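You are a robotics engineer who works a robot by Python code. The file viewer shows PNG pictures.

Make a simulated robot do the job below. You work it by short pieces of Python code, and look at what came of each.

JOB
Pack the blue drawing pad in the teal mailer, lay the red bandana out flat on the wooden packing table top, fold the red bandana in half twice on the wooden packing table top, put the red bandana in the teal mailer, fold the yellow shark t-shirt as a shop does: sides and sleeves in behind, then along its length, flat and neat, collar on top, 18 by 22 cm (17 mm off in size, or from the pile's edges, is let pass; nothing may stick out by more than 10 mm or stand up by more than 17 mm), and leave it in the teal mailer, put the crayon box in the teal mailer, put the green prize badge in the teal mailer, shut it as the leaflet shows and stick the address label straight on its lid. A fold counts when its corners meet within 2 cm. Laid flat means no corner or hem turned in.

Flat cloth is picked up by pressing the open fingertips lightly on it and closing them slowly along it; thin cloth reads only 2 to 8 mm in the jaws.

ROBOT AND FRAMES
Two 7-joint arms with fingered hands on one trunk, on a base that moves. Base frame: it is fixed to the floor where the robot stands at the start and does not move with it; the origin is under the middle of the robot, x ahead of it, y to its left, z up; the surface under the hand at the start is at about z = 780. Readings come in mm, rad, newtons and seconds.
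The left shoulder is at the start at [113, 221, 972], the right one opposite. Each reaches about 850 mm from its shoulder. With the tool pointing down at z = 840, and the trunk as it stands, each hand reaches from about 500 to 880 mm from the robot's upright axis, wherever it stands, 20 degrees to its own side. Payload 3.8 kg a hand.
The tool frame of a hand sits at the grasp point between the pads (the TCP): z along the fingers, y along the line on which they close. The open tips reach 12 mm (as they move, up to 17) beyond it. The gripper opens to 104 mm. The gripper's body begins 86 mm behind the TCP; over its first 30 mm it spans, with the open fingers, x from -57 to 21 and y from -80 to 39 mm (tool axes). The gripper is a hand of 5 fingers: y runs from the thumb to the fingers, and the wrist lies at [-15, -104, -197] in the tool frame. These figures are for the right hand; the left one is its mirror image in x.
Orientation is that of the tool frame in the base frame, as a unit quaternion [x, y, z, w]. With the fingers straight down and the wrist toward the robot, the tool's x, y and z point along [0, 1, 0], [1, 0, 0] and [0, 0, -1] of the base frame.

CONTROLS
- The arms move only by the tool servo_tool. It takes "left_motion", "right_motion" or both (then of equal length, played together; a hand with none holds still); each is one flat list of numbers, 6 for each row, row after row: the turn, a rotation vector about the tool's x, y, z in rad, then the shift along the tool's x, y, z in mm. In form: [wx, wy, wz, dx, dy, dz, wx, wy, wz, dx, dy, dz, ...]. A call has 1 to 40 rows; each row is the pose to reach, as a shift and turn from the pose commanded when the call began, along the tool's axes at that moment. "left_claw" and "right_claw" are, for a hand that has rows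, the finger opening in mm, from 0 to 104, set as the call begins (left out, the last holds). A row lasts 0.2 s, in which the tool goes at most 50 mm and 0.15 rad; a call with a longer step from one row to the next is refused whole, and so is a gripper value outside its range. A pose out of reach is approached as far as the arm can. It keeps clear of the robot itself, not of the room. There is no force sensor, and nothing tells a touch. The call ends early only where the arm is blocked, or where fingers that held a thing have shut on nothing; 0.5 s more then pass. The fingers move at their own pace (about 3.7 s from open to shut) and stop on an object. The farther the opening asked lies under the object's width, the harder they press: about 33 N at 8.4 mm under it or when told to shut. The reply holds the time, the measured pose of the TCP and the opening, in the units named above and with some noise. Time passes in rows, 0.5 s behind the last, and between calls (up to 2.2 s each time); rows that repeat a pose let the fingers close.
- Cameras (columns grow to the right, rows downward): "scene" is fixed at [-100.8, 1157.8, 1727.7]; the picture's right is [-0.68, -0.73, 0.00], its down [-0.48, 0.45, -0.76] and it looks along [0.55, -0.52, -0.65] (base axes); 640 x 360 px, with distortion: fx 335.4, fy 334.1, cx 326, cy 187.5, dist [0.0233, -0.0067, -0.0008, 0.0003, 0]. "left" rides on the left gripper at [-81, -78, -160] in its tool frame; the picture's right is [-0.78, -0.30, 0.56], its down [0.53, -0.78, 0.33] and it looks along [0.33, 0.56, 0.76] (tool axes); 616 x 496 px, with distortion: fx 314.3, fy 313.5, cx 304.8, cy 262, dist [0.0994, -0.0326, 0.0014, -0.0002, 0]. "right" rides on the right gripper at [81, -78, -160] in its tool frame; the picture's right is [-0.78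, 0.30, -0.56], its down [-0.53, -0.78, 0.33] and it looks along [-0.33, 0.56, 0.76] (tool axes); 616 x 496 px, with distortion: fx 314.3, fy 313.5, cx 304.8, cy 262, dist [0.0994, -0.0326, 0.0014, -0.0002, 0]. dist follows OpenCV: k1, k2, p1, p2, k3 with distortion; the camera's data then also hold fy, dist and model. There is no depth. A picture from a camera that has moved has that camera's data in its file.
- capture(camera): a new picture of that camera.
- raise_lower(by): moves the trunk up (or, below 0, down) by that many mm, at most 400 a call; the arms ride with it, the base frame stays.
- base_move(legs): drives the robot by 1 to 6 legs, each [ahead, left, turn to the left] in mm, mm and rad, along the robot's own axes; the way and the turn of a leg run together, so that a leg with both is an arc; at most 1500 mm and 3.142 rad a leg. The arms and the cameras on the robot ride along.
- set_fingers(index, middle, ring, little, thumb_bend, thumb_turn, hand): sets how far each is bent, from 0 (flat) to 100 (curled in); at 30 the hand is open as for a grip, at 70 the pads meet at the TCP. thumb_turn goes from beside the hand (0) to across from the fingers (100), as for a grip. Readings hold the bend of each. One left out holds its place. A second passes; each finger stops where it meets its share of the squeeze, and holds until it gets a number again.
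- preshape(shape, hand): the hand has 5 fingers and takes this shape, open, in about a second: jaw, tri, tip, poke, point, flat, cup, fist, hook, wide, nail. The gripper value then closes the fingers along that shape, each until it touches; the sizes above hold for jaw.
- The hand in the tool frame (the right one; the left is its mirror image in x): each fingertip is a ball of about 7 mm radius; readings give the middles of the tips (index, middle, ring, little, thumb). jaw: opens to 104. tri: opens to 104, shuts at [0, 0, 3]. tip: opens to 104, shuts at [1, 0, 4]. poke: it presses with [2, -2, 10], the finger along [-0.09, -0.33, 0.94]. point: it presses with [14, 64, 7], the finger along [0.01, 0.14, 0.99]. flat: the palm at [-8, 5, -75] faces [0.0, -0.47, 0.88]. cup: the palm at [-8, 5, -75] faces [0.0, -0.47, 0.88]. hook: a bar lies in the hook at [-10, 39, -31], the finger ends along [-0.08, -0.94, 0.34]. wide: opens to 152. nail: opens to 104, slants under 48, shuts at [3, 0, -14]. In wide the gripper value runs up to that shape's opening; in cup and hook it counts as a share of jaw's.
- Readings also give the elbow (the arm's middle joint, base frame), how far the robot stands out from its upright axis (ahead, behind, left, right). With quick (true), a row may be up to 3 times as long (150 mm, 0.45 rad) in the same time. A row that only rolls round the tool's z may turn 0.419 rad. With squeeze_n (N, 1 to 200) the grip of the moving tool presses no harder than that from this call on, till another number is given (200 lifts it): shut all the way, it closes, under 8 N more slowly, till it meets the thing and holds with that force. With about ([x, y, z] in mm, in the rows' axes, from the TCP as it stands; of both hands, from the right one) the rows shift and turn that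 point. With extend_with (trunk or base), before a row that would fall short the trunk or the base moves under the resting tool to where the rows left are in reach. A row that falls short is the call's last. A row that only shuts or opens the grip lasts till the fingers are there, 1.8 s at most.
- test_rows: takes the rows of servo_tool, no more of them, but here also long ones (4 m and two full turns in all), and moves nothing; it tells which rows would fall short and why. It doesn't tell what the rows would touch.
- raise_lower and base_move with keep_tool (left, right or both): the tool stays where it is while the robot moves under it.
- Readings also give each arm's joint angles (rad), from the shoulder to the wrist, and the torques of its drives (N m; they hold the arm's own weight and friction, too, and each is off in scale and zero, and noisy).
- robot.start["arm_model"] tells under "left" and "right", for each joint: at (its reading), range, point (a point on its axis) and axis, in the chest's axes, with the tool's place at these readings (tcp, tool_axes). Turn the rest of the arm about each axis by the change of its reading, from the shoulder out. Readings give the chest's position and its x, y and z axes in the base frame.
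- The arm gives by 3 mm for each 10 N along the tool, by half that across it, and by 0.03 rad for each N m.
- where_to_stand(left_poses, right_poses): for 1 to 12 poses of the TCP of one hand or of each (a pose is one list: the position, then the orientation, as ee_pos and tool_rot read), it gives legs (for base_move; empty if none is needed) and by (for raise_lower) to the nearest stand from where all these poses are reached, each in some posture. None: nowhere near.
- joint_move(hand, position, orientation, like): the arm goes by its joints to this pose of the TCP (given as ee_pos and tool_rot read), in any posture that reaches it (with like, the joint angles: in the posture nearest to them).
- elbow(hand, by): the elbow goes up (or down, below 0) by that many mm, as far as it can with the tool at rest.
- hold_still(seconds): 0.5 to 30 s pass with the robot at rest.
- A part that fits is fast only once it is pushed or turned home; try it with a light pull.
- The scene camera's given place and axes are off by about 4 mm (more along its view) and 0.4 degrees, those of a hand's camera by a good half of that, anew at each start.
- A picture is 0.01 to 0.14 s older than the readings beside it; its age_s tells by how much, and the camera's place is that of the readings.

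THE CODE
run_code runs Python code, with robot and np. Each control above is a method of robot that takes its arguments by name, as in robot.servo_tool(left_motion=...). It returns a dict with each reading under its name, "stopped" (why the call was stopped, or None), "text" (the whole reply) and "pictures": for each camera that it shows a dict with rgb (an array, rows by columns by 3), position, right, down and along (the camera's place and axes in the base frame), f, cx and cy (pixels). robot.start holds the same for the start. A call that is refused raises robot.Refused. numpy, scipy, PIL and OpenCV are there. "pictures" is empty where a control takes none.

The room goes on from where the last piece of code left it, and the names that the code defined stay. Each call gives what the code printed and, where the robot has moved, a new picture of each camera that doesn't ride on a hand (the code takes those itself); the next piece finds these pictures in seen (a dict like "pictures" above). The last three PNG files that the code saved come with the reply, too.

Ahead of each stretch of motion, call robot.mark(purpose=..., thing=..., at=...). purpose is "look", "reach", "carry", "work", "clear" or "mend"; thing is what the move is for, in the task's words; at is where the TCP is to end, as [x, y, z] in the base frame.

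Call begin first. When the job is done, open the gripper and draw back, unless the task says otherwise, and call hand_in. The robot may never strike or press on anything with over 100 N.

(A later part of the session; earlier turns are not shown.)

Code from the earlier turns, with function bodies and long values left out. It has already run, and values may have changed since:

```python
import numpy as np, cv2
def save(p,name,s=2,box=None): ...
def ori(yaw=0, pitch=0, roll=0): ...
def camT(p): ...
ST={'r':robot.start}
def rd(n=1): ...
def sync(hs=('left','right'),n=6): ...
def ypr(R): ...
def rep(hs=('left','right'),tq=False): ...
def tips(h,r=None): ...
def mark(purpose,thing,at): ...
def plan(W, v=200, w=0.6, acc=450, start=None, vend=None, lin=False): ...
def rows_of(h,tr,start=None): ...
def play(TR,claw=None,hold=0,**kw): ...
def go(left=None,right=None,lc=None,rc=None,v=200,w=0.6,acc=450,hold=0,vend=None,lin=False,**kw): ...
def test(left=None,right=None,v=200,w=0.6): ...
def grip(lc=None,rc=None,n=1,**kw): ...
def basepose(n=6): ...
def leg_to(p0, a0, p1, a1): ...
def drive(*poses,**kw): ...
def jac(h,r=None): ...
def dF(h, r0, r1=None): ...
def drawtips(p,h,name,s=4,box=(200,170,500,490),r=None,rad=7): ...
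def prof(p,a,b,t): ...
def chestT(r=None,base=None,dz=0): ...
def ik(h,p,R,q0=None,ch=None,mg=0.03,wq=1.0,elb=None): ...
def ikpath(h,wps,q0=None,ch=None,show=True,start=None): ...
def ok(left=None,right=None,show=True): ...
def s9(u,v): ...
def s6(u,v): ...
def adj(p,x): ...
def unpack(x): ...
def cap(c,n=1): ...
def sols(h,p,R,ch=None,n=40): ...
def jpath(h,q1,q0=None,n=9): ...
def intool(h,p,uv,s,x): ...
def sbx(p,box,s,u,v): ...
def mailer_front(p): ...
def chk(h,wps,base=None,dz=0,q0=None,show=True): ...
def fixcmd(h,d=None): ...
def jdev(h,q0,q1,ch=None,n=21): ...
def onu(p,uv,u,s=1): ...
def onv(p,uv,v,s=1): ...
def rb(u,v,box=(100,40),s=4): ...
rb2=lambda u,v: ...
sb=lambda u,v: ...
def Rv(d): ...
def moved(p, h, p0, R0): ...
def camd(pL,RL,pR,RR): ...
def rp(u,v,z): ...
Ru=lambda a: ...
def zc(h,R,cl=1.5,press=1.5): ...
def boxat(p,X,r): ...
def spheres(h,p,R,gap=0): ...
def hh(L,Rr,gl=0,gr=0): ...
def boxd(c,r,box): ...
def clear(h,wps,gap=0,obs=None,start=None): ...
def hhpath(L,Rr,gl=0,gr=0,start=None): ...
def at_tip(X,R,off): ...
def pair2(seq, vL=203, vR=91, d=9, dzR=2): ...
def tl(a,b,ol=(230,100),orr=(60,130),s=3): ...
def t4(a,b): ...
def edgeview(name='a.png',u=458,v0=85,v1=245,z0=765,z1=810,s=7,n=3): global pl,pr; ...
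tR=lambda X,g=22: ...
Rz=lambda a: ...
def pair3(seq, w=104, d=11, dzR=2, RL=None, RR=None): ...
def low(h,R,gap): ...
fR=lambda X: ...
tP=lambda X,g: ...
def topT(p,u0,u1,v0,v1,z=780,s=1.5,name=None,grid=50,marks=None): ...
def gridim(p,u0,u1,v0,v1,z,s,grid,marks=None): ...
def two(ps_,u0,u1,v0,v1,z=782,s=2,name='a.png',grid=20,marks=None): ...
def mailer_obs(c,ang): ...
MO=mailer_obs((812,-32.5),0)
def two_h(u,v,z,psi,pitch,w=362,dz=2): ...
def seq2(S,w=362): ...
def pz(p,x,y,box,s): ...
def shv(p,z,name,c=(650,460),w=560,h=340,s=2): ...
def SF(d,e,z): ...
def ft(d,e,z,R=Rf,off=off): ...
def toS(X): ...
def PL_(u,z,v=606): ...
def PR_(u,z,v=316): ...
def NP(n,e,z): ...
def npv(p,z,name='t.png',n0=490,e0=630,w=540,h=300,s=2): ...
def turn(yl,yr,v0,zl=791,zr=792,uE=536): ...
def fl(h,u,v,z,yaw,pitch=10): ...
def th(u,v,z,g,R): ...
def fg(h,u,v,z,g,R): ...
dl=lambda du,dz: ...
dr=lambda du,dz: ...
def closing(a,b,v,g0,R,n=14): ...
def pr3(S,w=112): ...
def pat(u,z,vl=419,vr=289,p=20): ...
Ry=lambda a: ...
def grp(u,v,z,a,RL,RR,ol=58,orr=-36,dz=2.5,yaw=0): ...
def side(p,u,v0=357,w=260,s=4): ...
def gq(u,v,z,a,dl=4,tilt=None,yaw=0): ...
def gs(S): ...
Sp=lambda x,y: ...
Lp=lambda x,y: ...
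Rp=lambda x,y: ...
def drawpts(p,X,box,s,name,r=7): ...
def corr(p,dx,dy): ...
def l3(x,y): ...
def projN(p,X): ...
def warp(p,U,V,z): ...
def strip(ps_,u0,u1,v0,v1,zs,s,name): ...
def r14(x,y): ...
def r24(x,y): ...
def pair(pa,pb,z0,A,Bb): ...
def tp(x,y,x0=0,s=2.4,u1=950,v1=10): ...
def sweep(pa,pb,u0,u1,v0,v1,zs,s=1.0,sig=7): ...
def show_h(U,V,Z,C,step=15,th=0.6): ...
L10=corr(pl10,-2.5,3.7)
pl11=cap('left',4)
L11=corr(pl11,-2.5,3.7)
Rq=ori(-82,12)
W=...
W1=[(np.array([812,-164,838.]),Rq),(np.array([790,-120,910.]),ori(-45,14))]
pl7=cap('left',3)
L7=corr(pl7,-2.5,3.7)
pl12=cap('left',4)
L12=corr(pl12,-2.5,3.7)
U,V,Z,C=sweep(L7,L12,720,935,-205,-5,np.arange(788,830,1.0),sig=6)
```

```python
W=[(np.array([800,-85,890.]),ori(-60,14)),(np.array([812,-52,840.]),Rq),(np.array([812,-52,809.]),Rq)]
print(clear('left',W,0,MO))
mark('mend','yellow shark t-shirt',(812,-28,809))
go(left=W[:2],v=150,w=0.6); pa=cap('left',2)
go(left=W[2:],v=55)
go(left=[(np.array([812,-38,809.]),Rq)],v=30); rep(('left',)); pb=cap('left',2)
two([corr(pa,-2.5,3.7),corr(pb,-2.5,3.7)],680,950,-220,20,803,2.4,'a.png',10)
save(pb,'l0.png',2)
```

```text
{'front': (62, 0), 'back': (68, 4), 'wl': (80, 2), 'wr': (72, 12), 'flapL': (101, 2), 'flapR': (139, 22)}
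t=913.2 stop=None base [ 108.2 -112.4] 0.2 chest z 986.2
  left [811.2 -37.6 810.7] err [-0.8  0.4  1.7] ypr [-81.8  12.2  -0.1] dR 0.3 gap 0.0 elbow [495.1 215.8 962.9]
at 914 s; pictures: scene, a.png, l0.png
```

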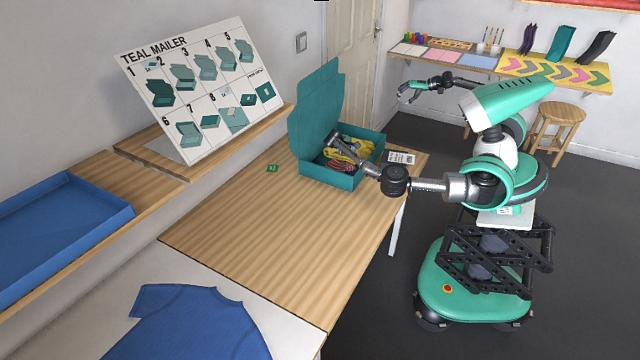

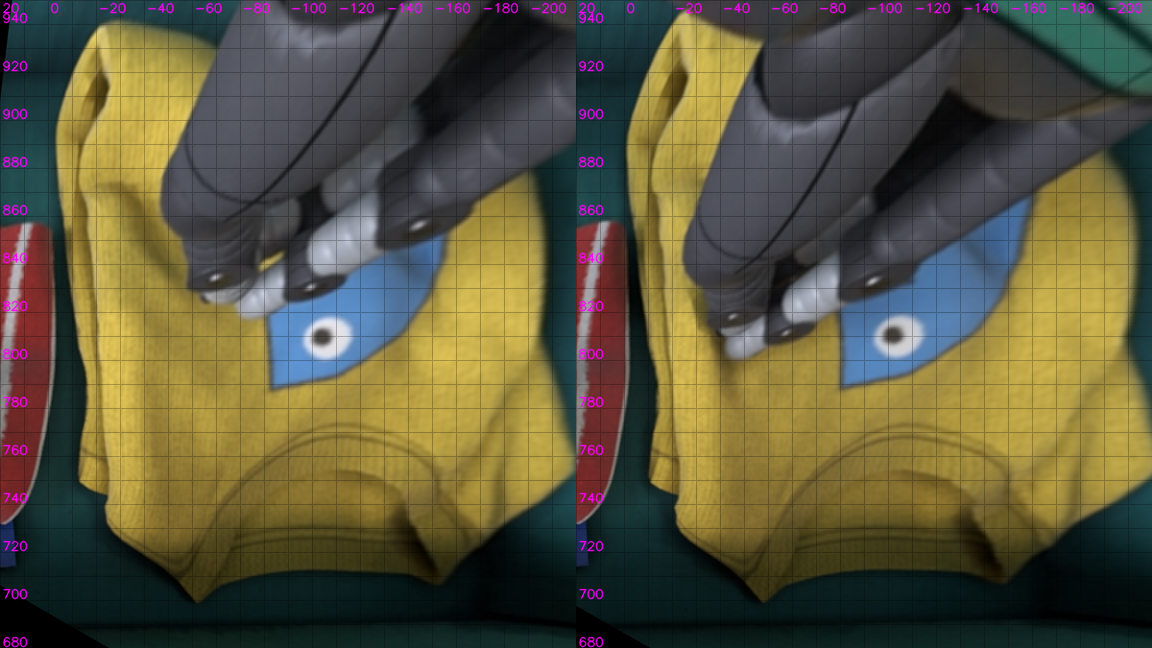

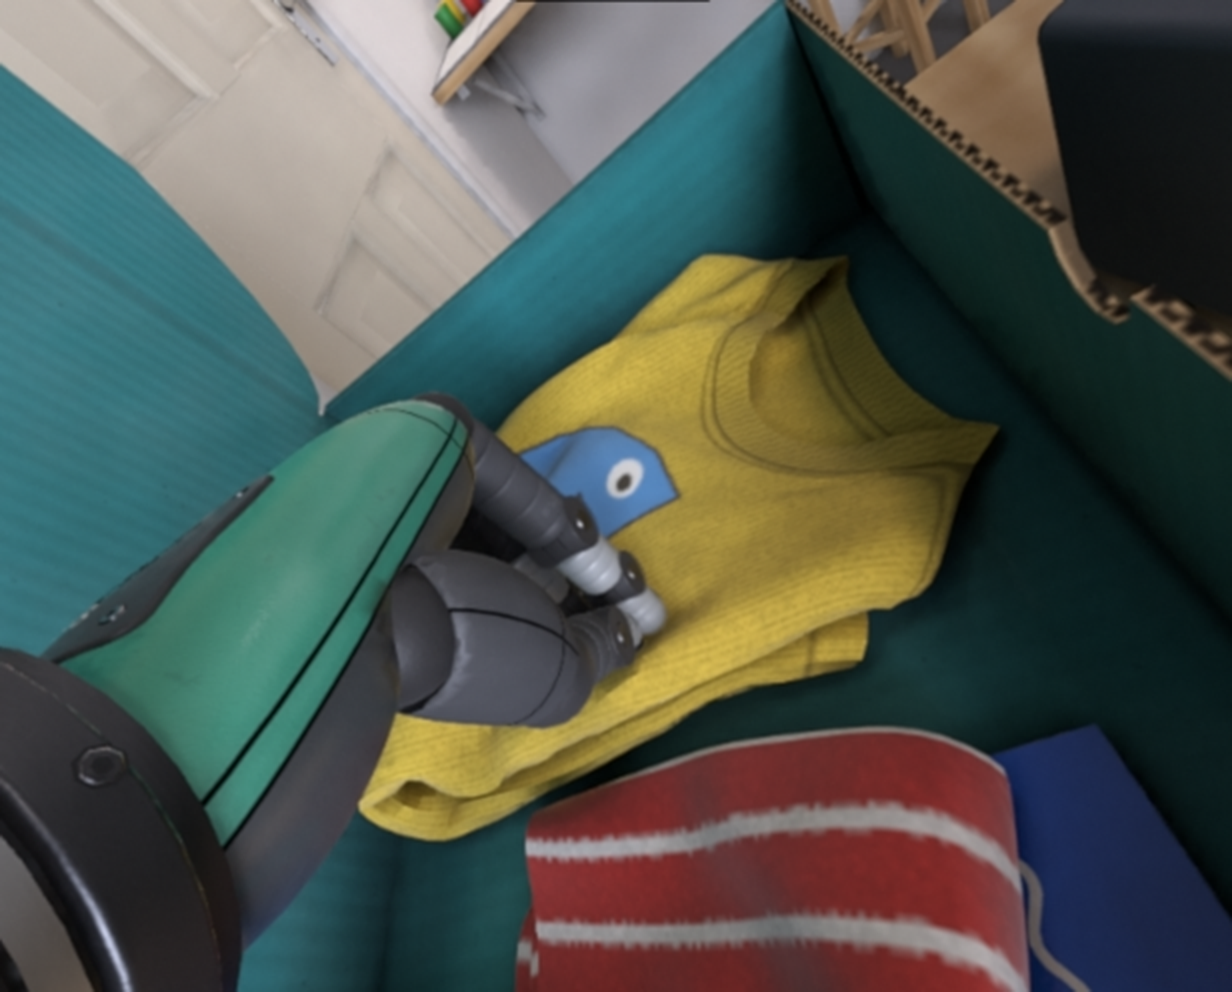

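```python
W=[(np.array([812,-42,828.]),Rq),(np.array([816,-72,828.]),Rq),(np.array([816,-76,804.]),Rq)]
go(left=W,v=70); pa=cap('left',1); rep(('left',))
go(left=[(np.array([816,-63,804.]),Rq)],v=25); rep(('left',)); pb=cap('left',1)
two([corr(pa,-2.5,3.7),corr(pb,-2.5,3.7)],680,950,-220,20,803,2.4,'a.png',10)
save(pb,'l0.png',2)
```

```text
t=917.8 stop=None base [ 108.2 -112.4] 0.2 chest z 986.2
  left [816.1 -75.5 805.5] err [0.1 0.5 1.5] ypr [-81.8  12.2  -0.1] dR 0.3 gap 0.0 elbow [504.1 188.6 959.1]
t=919.2 stop=None base [ 108.2 -112.4] 0.2 chest z 986.2
  left [815.5 -62.5 805.2] err [-0.5  0.5  1.2] ypr [-81.8  12.2  -0.1] dR 0.3 gap 0.0 elbow [501.8 196.8 957.1]
at 920 s; pictures: scene, a.png, l0.png
```

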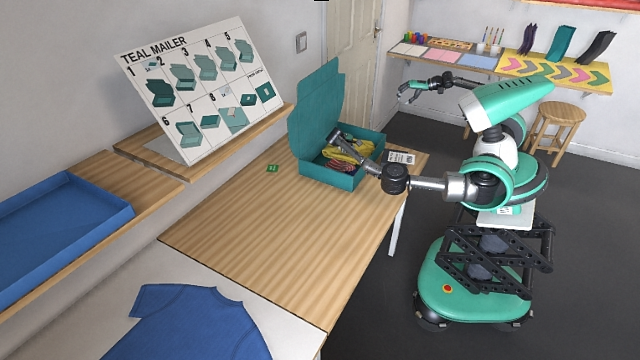

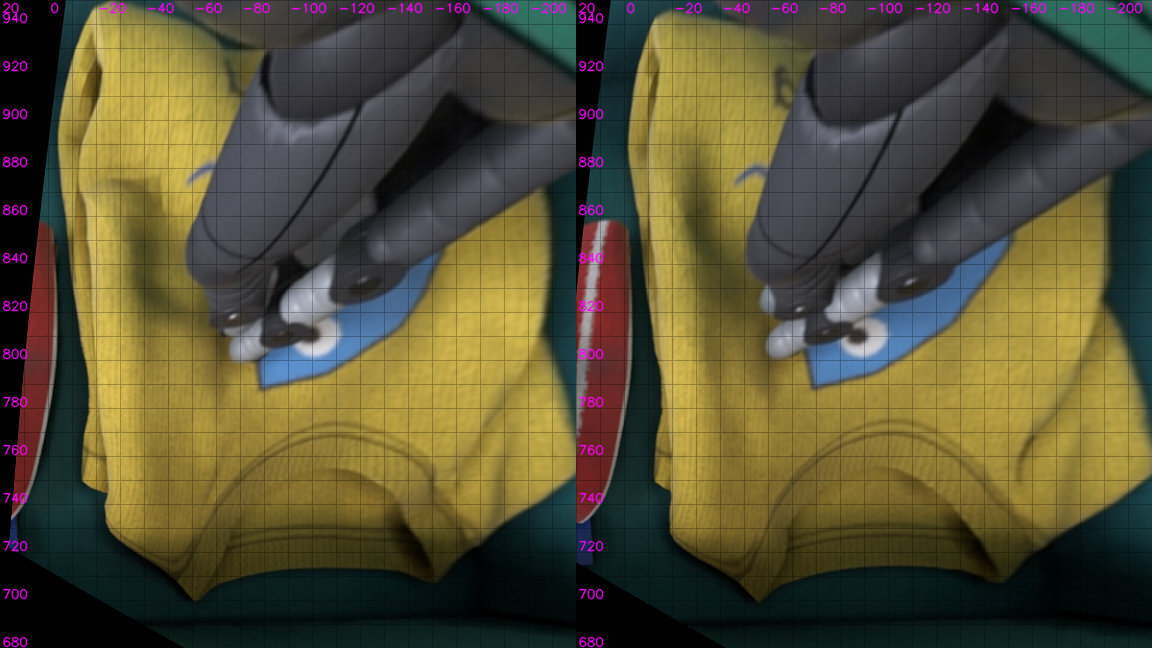

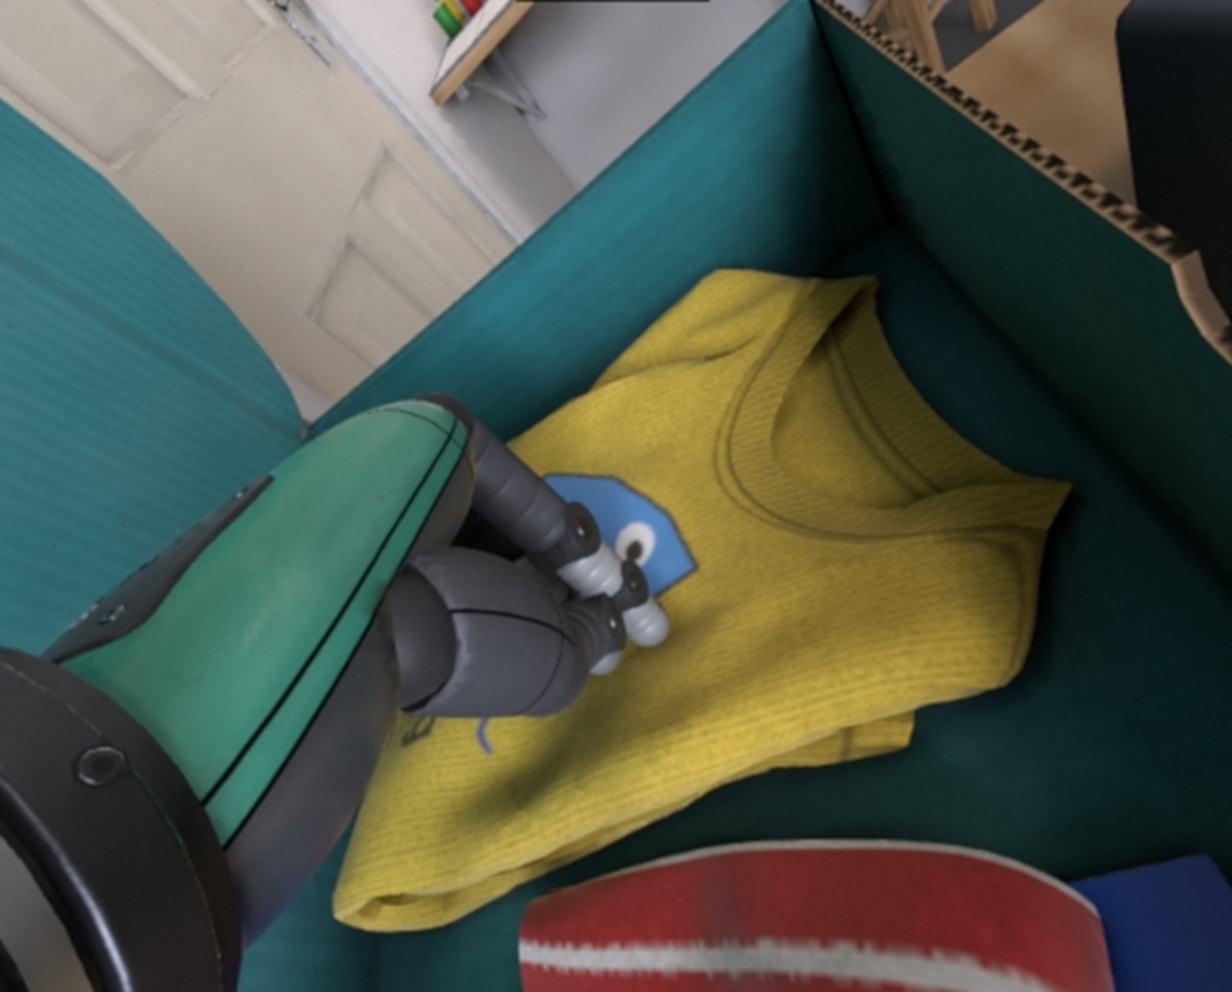

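```python
go(left=[(np.array([816,-52,804.]),Rq)],v=25); rep(('left',)); pc=cap('left',1)
two([corr(pb,-2.5,3.7),corr(pc,-2.5,3.7)],680,950,-220,20,803,2.4,'a.png',10)
save(pc,'l0.png',2)
```

```text
t=922.6 stop=None base [ 108.2 -112.4] 0.2 chest z 985.8
  left [815.7 -50.7 805.2] err [-0.3  1.3  1.2] ypr [-81.8  12.2  -0.1] dR 0.3 gap 0.0 elbow [499.6 203.8 961.2]
at 923 s; pictures: scene, a.png, l0.png
```

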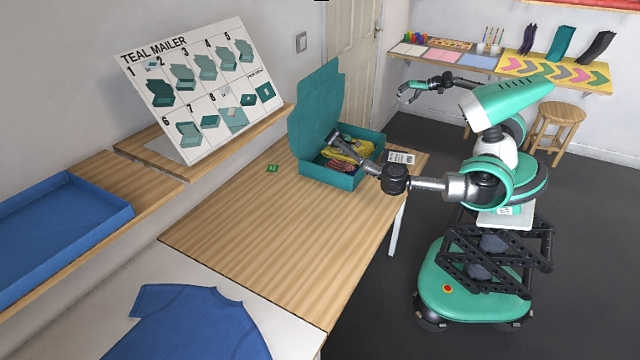

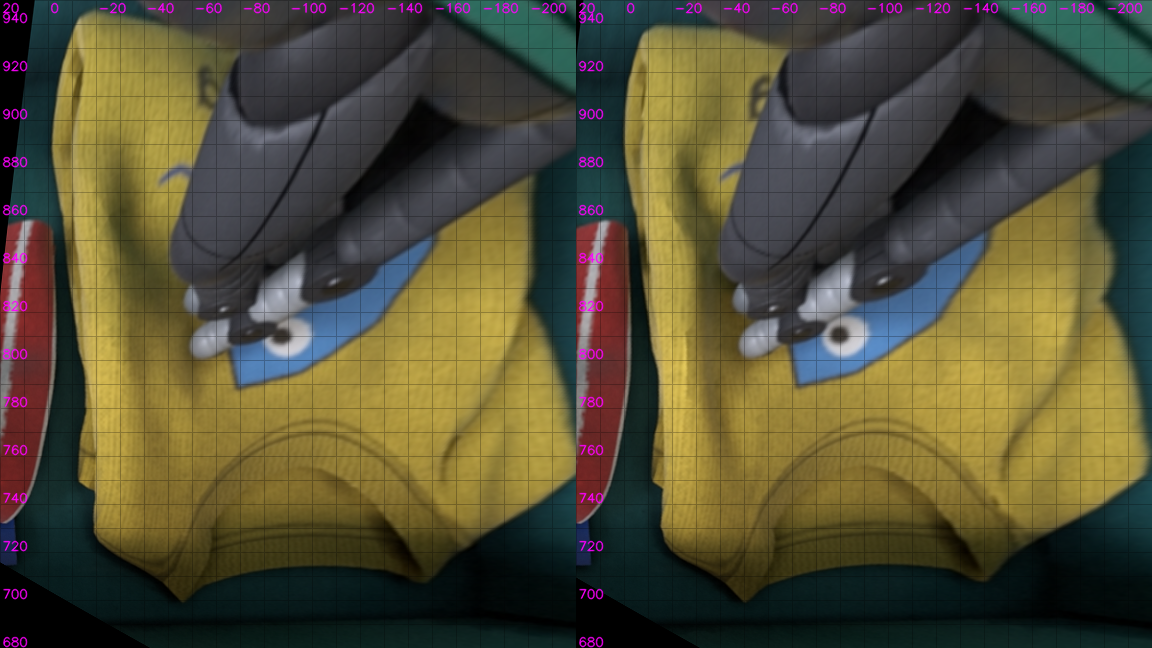

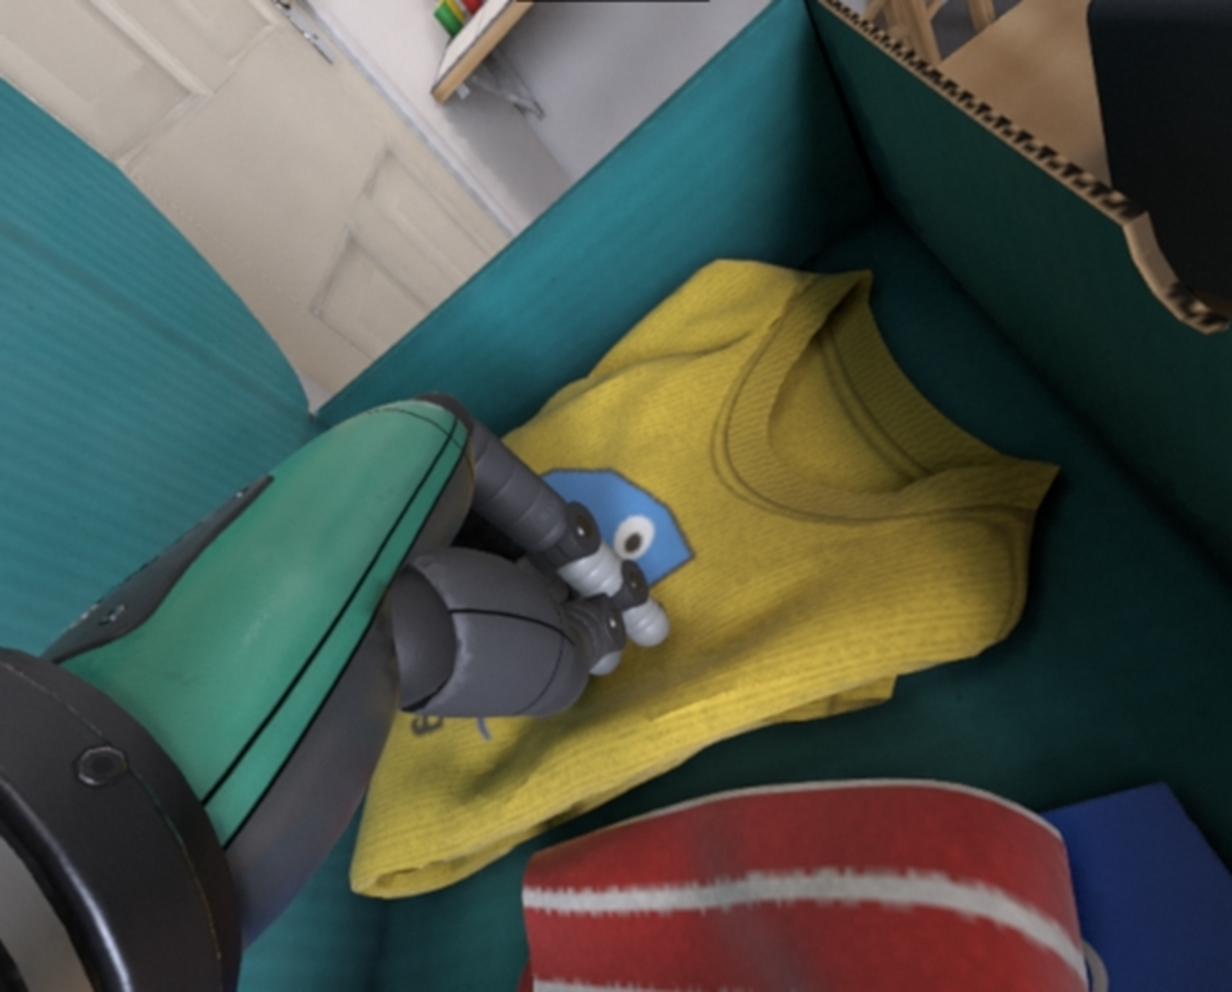

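```python
mark('work','yellow shark t-shirt',(816,-45,798))
go(left=[(np.array([816,-52,797.]),Rq),(np.array([816,-44,797.]),Rq)],v=25); rep(('left',))
mark('clear','yellow shark t-shirt',(785,-190,930))
go(left=[(np.array([816,-45,835.]),Rq),(np.array([795,-35,915.]),ori(-42,18))],v=130); pa=cap('left',3); La=corr(pa,-2.5,3.7)
go(left=[(np.array([790,-150,925.]),ori(-30,22))],v=150); pb=cap('left',3); Lb=corr(pb,-2.5,3.7)
print(camT(La)['position'],camT(Lb)['position'])
two([La,Lb],680,950,-220,10,803,2.4,'a.png',10)
save(pa,'l7.png',2);save(pb,'l8.png',2)
U,V,Z,C=sweep(La,Lb,720,935,-205,5,np.arange(788,830,1.0),sig=6); show_h(U,V,Z,C,10)
```

```text
t=924.4 stop=None base [ 108.2 -112.5] 0.2 chest z 985.9
  left [815.5 -44.5 799.6] err [-0.5 -0.5  2.6] ypr [-81.8  12.3  -0.1] dR 0.4 gap 0.0 elbow [498.3 206.5 957. ]
[ 647.8   -8.4 1045.1] [ 633.5 -149.8 1045.6]
        5   -5  -15  -25  -35  -45  -55  -65  -75  -85  -95 -105 -115 -125 -135 -145 -155 -165 -175 -185 -195
 935  827  827    .    .    .    .  828    .    .  797  795  794  803  802  803  804  813  813  809  809  809
 925    .    .    .    .    .    .    .    .    .  800  797  797  803  804  804  805  816  814  810  810  809
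 915    .    .    .    .    .    .    .    .    .    .    .    .  804  804  801    .  824  812  811  811  809
 905  807  808    .    .    .    .    .    .    .    .    .  804  805  810  803    .  814  814  812  811  809
 895  809  809  808  808    .    .    .    .    .    .  809  806  805  803  803  804  813  813  810  809  807
 885  807  807  807  810  809  807  803    .  799  803  809  807  805  804  813  811  813  811  809  808  795
 875  807  807  808  809  811  808  808  804  805  807  808  809    .  814  815  810  814  812  809  798  796
 865    .  808  808  810  811  807  802  806  808  808  808  807  798  804  809  809    .  813    .    .  798
 855    .  807  808  810    .  810  806  807  807  807  807  802  801  808  809  809    .  813    .    .  798
 845    .  809    .    .    .    .  808  807  806  806  803  804  805  809  809  809  816  814  814    .    .
 835    .    .    .    .    .    .  810  806  805  804  803  803  808  809  809  810  816  816  817    .    .
 825    .    .    .    .    .    .    .  805  805  804  803  805  809  809  809  814  817  817  817    .    .
 815    .    .    .    .    .    .    .  805  804  804  804  805  811  809  809  815  818  817  812  810    .
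 805    .    .    .    .    .    .    .    .    .  804  804  806  810  809  809  813  816  810  810  811  810
 795    .    .    .    .    .    .    .    .    .    .  808  808  809  806  810  813  813  810  810  811  811
 785    .    .    .    .    .    .    .    .    .    .    .    .    .  793  808  811  810  809  809  813  810
 775    .    .    .    .    .    .    .    .    .    .    .    .    .  791  795  808  806  806  807  813  811
 765    .    .    .    .    .    .    .    .    .    .    .    .    .    .  796  805  804  804  806  811  810
 755    .    .    .    .    .    .    .    .    .    .    .    .    .    .    .  795  801  802  804  808  810
 745    .    .    .    .    .    .    .    .    .    .    .    .    .    .    .    .  793  795  801  804  806
 735    .    .    .    .    .    .    .    .    .    .    .    .  829  829    .  788  789  796  796  797  801
 725    .    .    .    .    .    .    .    .    .    .    .    .    .  829  829  828  788  794  794  795  798
at 929 s; pictures: scene, a.png, l7.png, l8.png
```

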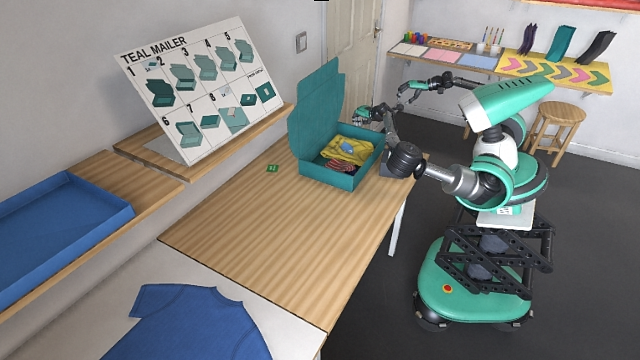

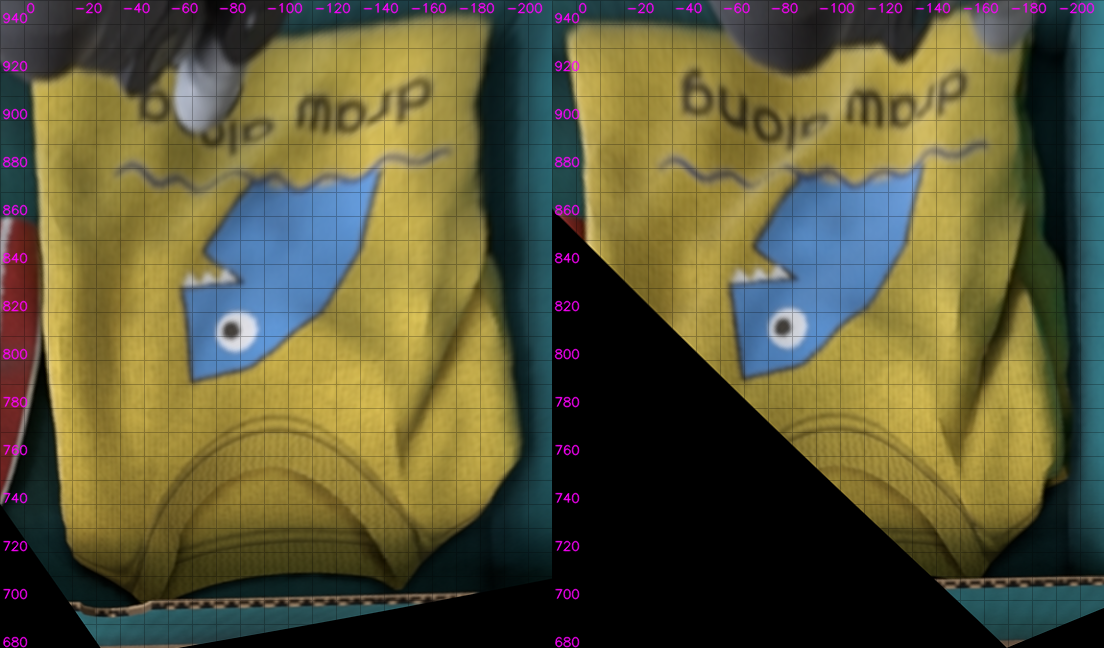

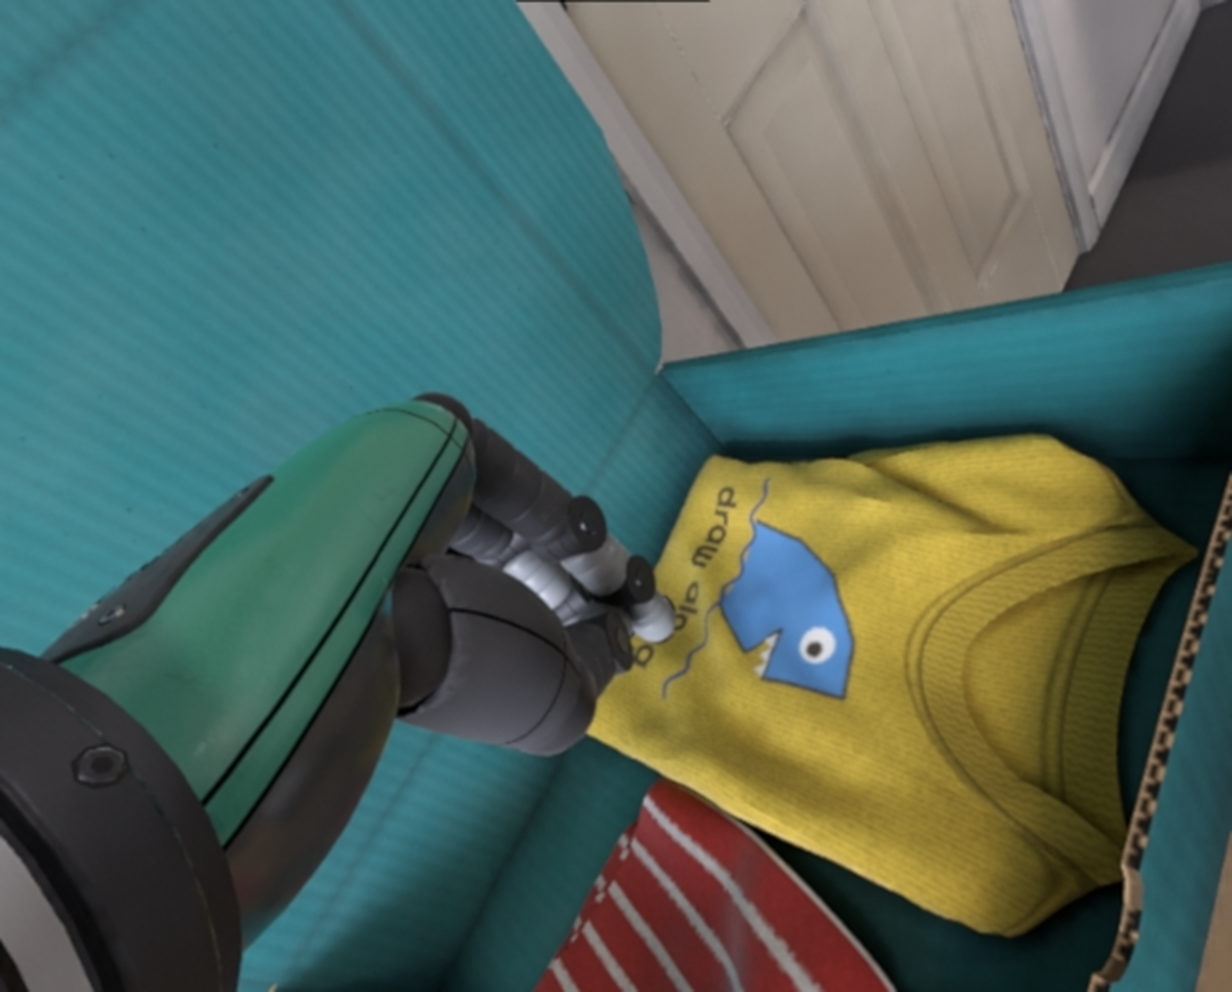

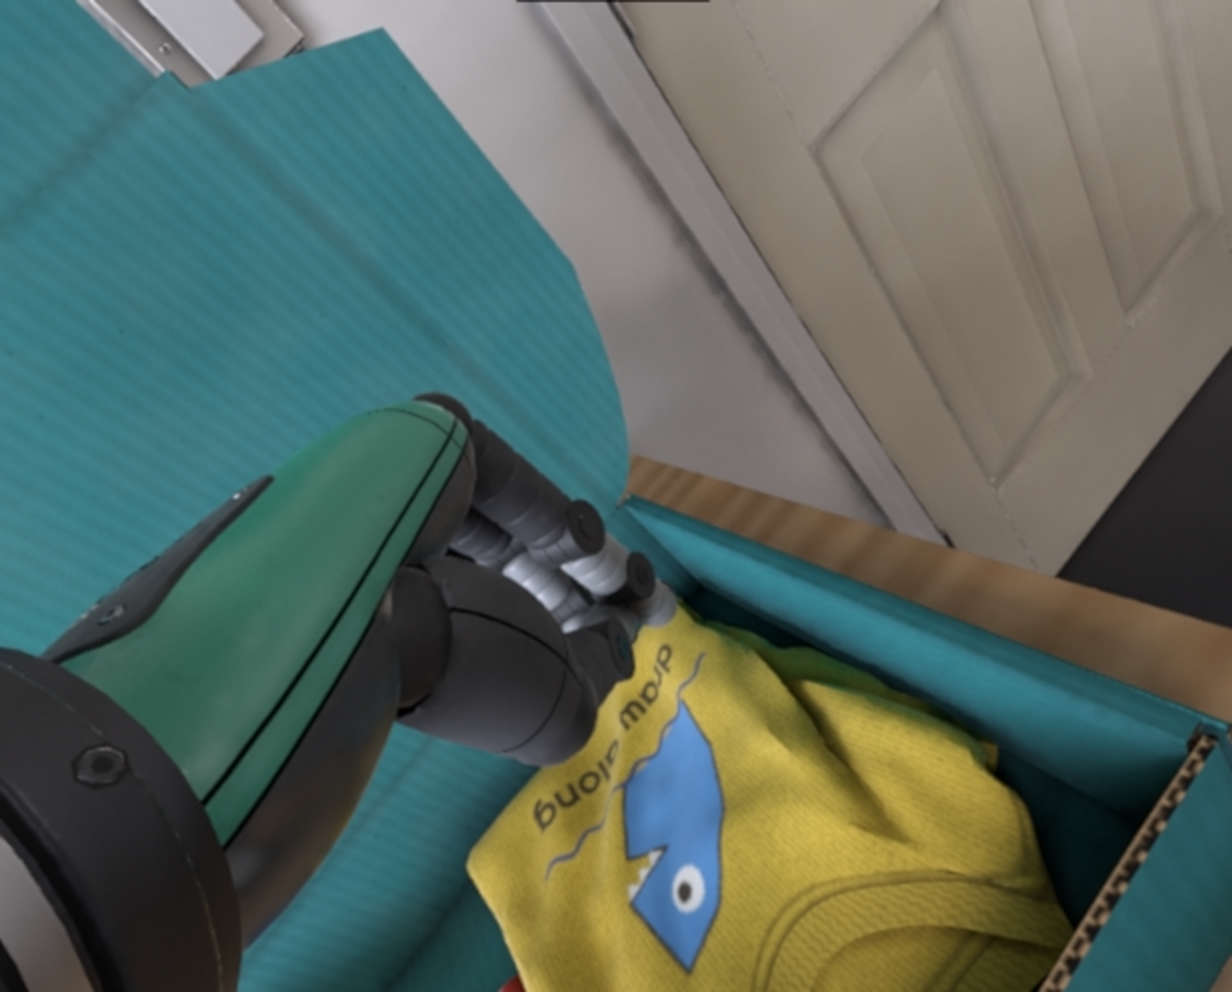

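```python
Ra=ori(-30,20); Rb=ori(-75,14)
A1=[(np.array([868,-156,860.]),Ra),(np.array([882,-158,835.]),Ra),(np.array([882,-158,802.]),Ra)]
A2=[(np.array([880,-158,832.]),Ra),(np.array([835,-158,842.]),ori(-62,16)),(np.array([813,-159,832.]),Rb),(np.array([813,-159,801.]),Rb)]
print(clear('left',A1+A2,8,MO))
mark('work','yellow shark t-shirt',A1[-1][0]); go(left=A1,lc=8,v=90,hold=1); rep(('left',))
mark('work','yellow shark t-shirt',A2[-1][0]); go(left=A2,v=90,hold=1); rep(('left',))
mark('clear','yellow shark t-shirt',(760,-40,950))
go(left=[(np.array([813,-159,835.]),Rb),(np.array([792,-140,925.]),ori(-32,22))],v=140); pb=cap('left',3); Lb=corr(pb,-2.5,3.7)
go(left=[(np.array([765,-30,950.]),ori(-30,24))],v=160); pa=cap('left',3); La=corr(pa,-2.5,3.7)
two([La,Lb],680,950,-220,10,803,2.4,'a.png',10)
save(pa,'l7.png',2)
U,V,Z,C=sweep(La,Lb,720,935,-205,5,np.arange(788,830,1.0),sig=6); show_h(U,V,Z,C,10)
```

```text
{'front': (47, 0), 'back': (15, 26), 'wl': (140, 2), 'wr': (18, 14), 'flapL': (178, 2), 'flapR': (57, 14)}
t=931.6 stop=None base [ 108.2 -112.4] 0.2 chest z 986.5
  left [ 881.2 -156.9  805. ] err [-0.8  1.1  3. ] ypr [-30.   20.1   0. ] dR 0.1 gap 7.8 elbow [ 508.4  162.2 1003.1]
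t=934.2 stop=None base [ 108.2 -112.4] 0.2 chest z 984.7
  left [ 812.3 -158.9  804.1] err [-0.7  0.1  3.1] ypr [-75.   14.1   0. ] dR 0.2 gap 8.3 elbow [510.2 164.8 950. ]
        5   -5  -15  -25  -35  -45  -55  -65  -75  -85  -95 -105 -115 -125 -135 -145 -155 -165 -175 -185 -195
 935  819  796  794  793    .  807  807  803  800    .  816    .    .    .  799  796  815  815  815  815  811
 925  821    .    .    .    .  808  809  805    .    .  800    .    .    .    .    .  818  815  815  816  813
 915  827    .    .    .    .  817  815  809    .  797  791    .    .  789  788    .  826  822  816  815  814
 905    .    .    .    .    .  814  814  812  808  803  801    .    .  793  793    .  829  815  815  815  814
 895  810  810    .    .    .  814  814  812  808  803  803  805  805  803  801    .  815  815  814  813  813
 885  812  812  811  811  806  813  813  810  804  804  804  803  807  808  808  812  815  815  813  812  812
 875  811  811  812  813  812  813  812  810  806  806  807  807  804  803  807  810  814  815  812  807  800
 865    .  811  812  813  813  812  811  808  809  809  809  807  804  805  809  811  815  815  808  807  802
 855    .    .  812  814  815  814  809  809  810  810  810  807  803  808  811  811  813  814  811  811  803
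 845    .    .  812  812    .    .  809  808  809  809  808  804  805  811  812  812  815  814  814  814  804
 835    .    .    .    .    .    .  813  808  808  807  806  805  809  813  813  813  815  815  816  817    .
 825    .    .    .    .    .    .    .  809  808  807  807  807  812  813  813  812  812  815  816    .    .
 815    .    .    .    .    .    .    .  809  808  807  808  808  813  813  813  810  812  812  810  813  809
 805    .    .    .    .    .    .    .  809  808  807  808  809  812  813  812  810  812  811  811  813  811
 795    .    .    .    .    .    .    .    .    .  809  809  810  811  808  811  811  812  812  812  813  812
 785    .    .    .    .    .    .    .    .    .    .    .    .  798  806  807  809  811  811  812  813  812
 775    .    .    .    .    .    .    .    .    .    .    .    .  798  800  800  808  808  808  809  815  813
 765    .    .    .    .    .    .    .    .    .    .    .    .  804  801  800  806  805  805  806  814  813
 755    .    .    .    .    .    .    .    .    .    .    .    .    .  788  802  800  803  803  805  812  813
 745    .    .    .    .    .    .    .    .    .    .    .    .    .  794    .  796  798  799  804  808  809
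 735    .    .    .    .    .    .    .    .    .    .    .    .    .  797    .  792  793  799  799  799  804
 725    .    .    .    .    .    .    .    .    .    .    .    .    .  804    .  793  793  796  797  797  799
at 939 s; pictures: scene, a.png, l7.png
```

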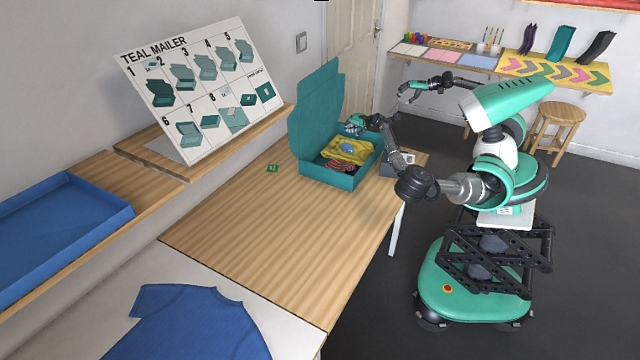

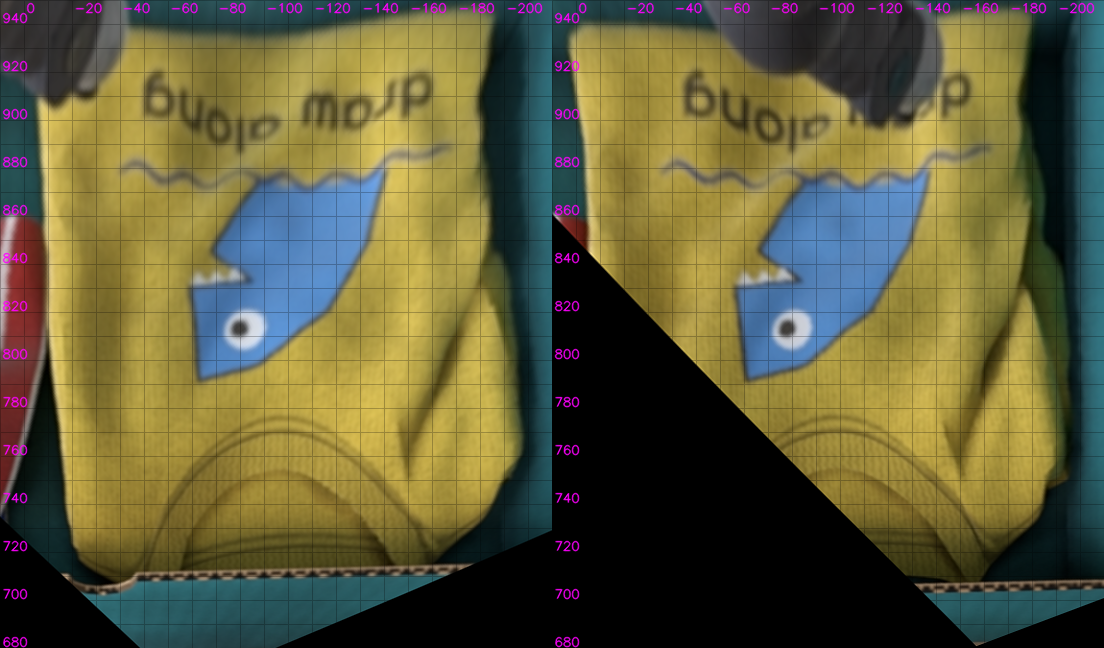

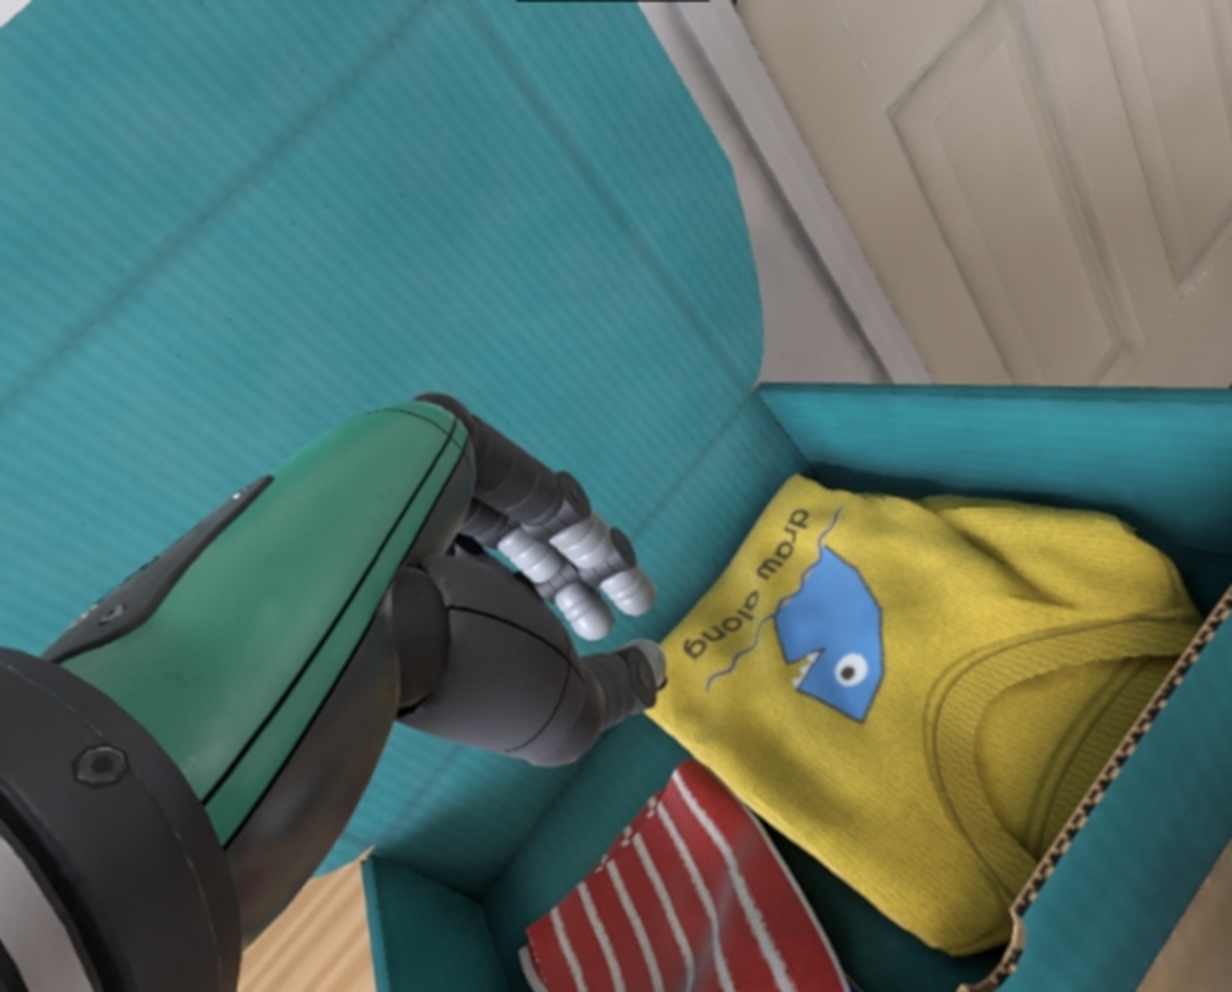

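```python
r=ST['r']
print({k:v for k,v in r.items() if k not in ('text','pictures','left','right')}.keys())
import re
print(re.findall(r'[^.]*stands out[^.]*\.',r['text'])[:2]); print(r['text'][-900:])
pick=(np.array([1090,-60,792.]),ori(97,0)); over=(np.array([1085,-75,860.]),ori(97,0)); ent=(np.array([1050,-400,930.]),ori(75,15))
for b in [(450,-650,42),(480,-680,48),(520,-700,50),(500,-640,45),(560,-720,55),(600,-780,60),(430,-600,35),(480,-600,40)]:
    q=None; out=[]
    for p,R in (ent,over,pick):
        q,e,E=ik('right',p,R,q,chestT(base=b),mg=0.04); 
        Wr=p+R@np.array([-15,-104,-197.])
        d=Wr[:2]-E[:2]; t=np.clip((np.array([943,-295])-E[:2])@d/(d@d),0,1); c=np.linalg.norm(E[:2]+t*d-[943,-295])
        out.append((round(e,1),np.round(E).tolist(),round(c)))
    print(b,out,np.round(q,2))
```

```text
dict_keys(['stopped', 'clock', 'left_ee_pos', 'left_tool_rot', 'left_finger_gap', 'left_shape', 'left_bend', 'left_fingertips', 'left_joint angles', 'left_joint torques', 'left_elbow', 'right_ee_pos', 'right_tool_rot', 'right_finger_gap', 'right_shape', 'right_bend', 'right_fingertips', 'right_joint angles', 'right_joint torques', 'right_elbow', "left joints allow a turn about the tool's z of", 'trunk travel left (down, up)', 'robot x, y, heading', 'stands out', 'chest position', 'chest axes'])
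['312]\nstands out: [700.']
96, 0.703]
left_joint torques: [13.52, -2.07, 7.7, -2.1, -0.58, 0.94, 0.05]
left_elbow: [289.1, 428.7, 1061.0]
right_ee_pos: [784.9, -190.7, 959.9]
right_tool_rot: [0.464, 0.847, 0.227, 0.124]
right_finger_gap: 28.6
right_shape: jaw
right_bend: [58.0, 59.0, 58.0, 58.0, 59.0, 100.0]
right_fingertips: [[6.0, 22.3, 4.0], [-11.9, 22.3, 4.1], [-28.1, 23.6, -0.3], [-42.7, 24.8, -11.3], [-0.2, -22.7, 2.7]]
right_joint angles: [1.799, 1.651, -1.086, 2.171, 1.368, -0.731, 0.431]
right_joint torques: [6.29, 1.13, 8.07, -0.49, -0.25, 1.09, 0.08]
right_elbow: [406.9, -525.0, 985.0]
left joints allow a turn about the tool's z of: [2.967, -2.793]
trunk travel left (down, up): [-76.0, 380.0]
robot x, y, heading: [137.3, -74.3, 0.312]
stands out: [700.0, 390.0, 500.0, 580.0]
chest position: [209.8, -48.5, 986.0]
chest axes: [[0.8857, 0.2856, -0.3659], [-0.3069, 0.9518, 0.0001], [0.3483, 0.1121, 0.9307]]
(450, -650, 42) [(0.0, [952.0, -849.0, 975.0], 268), (72.2, [858.0, -505.0, 1004.0], 61), (81.2, [857.0, -502.0, 974.0], 57)] [ 1.9 -0.1 -1.3  0.2  1.8 -1.  -0.8]
(480, -680, 48) [(0.0, [989.0, -856.0, 977.0], 268), (57.7, [885.0, -502.0, 1005.0], 71), (66.6, [884.0, -499.0, 975.0], 68)] [ 1.9 -0.  -1.3  0.2  1.8 -1.  -0.7]
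(520, -700, 50) [(0.0, [1035.0, -859.0, 978.0], 268), (47.1, [912.0, -504.0, 1006.0], 83), (56.1, [911.0, -501.0, 976.0], 80)] [ 1.9 -0.1 -1.   0.2  1.4 -1.  -0.7]
(500, -640, 45) [(0.0, [992.0, -857.0, 978.0], 268), (31.9, [902.0, -476.0, 1008.0], 71), (40.2, [902.0, -472.0, 977.0], 67)] [ 1.9 -0.1 -1.4  0.2  1.8 -1.  -0.7]
(560, -720, 55) [(0.0, [1079.0, -855.0, 980.0], 268), (28.8, [942.0, -495.0, 1008.0], 94), (37.5, [941.0, -493.0, 977.0], 91)] [ 1.9 -0.  -1.3  0.2  1.7 -1.  -0.6]
(600, -780, 60) [(0.0, [1136.0, -840.0, 981.0], 268), (42.2, [962.0, -523.0, 1007.0], 108), (51.5, [962.0, -521.0, 976.0], 107)] [ 1.9 -0.  -1.3  0.2  1.6 -0.9 -0.5]
(430, -600, 35) [(0.0, [916.0, -837.0, 972.0], 268), (74.5, [839.0, -492.0, 1004.0], 50), (83.2, [837.0, -489.0, 974.0], 46)] [ 1.9 -0.2 -1.3  0.2  1.7 -1.  -0.8]
(480, -600, 40) [(0.0, [956.0, -851.0, 977.0], 268), (32.1, [887.0, -465.0, 1008.0], 61), (40.3, [886.0, -461.0, 977.0], 57)] [ 1.9 -0.1 -1.2  0.2  1.7 -1.1 -0.8]
at 939 s; pictures: none, as the robot has not moved
```

```python
def armrep(h,wps,b,dz=0,q=None):
    out=[]
    for p,R in wps:
        q,e,E=ik(h,p,R,q,chestT(base=b,dz=dz),mg=0.04); 
        Wr=p+R@np.array([-15 if h=='right' else 15,-104,-197.])
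        f=np.array([943,-295.]) if h=='right' else np.array([943,232.])
        d=Wr[:2]-E[:2]; t=np.clip((f-E[:2])@d/(d@d),0,1); c=np.linalg.norm(E[:2]+t*d-f)
        out.append((round(e),np.round(E).astype(int).tolist(),round(c),round(q[3],2)))
    print(b,out,np.round(q,2))
ent=(np.array([1040,-330,900.]),ori(80,12))
for b in [(560,-620,48),(580,-650,52),(600,-680,56),(620,-700,58),(640,-720,62),(560,-590,42),(600,-640,48),(680,-740,66)]:
    armrep('right',(ent,over,pick),b)
armrep('right',[(np.array([1090,-60,792.]),ori(97,3,r_)) for r_ in (-10,0,10)],(580,-650,52))
```

```text
(560, -620, 48) [(0, [1074, -785, 974], 198, np.float64(2.23)), (0, [1014, -483, 985], 125, np.float64(0.73)), (0, [999, -468, 959], 115, np.float64(0.6))] [ 1.9  0.1 -1.2  0.6  1.5 -1.1 -0.5]
(580, -650, 52) [(0, [1104, -780, 975], 198, np.float64(2.26)), (0, [1029, -487, 984], 133, np.float64(0.74)), (0, [1014, -473, 958], 123, np.float64(0.6))] [ 1.9  0.1 -1.2  0.6  1.5 -1.1 -0.4]
(600, -680, 56) [(0, [1132, -772, 976], 198, np.float64(2.28)), (0, [1041, -490, 984], 139, np.float64(0.73)), (0, [1025, -476, 958], 130, np.float64(0.59))] [ 1.9  0.2 -1.2  0.6  1.4 -1.1 -0.4]
(620, -700, 58) [(0, [1156, -762, 976], 198, np.float64(2.29)), (0, [1051, -492, 984], 144, np.float64(0.71)), (0, [1034, -479, 959], 135, np.float64(0.56))] [ 1.9  0.1 -1.2  0.6  1.4 -1.1 -0.3]
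(640, -720, 62) [(0, [1179, -752, 977], 198, np.float64(2.32)), (0, [1072, -495, 981], 153, np.float64(0.78)), (0, [1057, -484, 955], 147, np.float64(0.65))] [ 1.9  0.2 -1.2  0.7  1.4 -1.1 -0.2]
(560, -590, 42) [(0, [1063, -787, 974], 198, np.float64(2.23)), (0, [1010, -482, 987], 123, np.float64(0.73)), (0, [996, -466, 959], 112, np.float64(0.6))] [ 1.9  0.  -1.2  0.6  1.5 -1.1 -0.5]
(600, -640, 48) [(0, [1123, -775, 977], 198, np.float64(2.28)), (0, [1042, -490, 984], 139, np.float64(0.76)), (0, [1027, -477, 957], 131, np.float64(0.63))] [ 1.9  0.1 -1.2  0.6  1.5 -1.1 -0.4]
(680, -740, 66) [(0, [1220, -726, 978], 198, np.float64(2.37)), (0, [1110, -496, 977], 169, np.float64(0.89)), (0, [1098, -488, 949], 166, np.float64(0.79))] [ 1.8  0.3 -1.2  0.8  1.3 -1.1 -0.1]
(580, -650, 52) [(0, [1042, -501, 954], 126, np.float64(0.92)), (0, [1029, -487, 952], 135, np.float64(0.72)), (0, [994, -457, 966], 122, np.float64(0.33))] [ 1.9  0.1 -1.1  0.3  1.6 -1.1 -0.6]
at 939 s; pictures: none, as the robot has not moved
```

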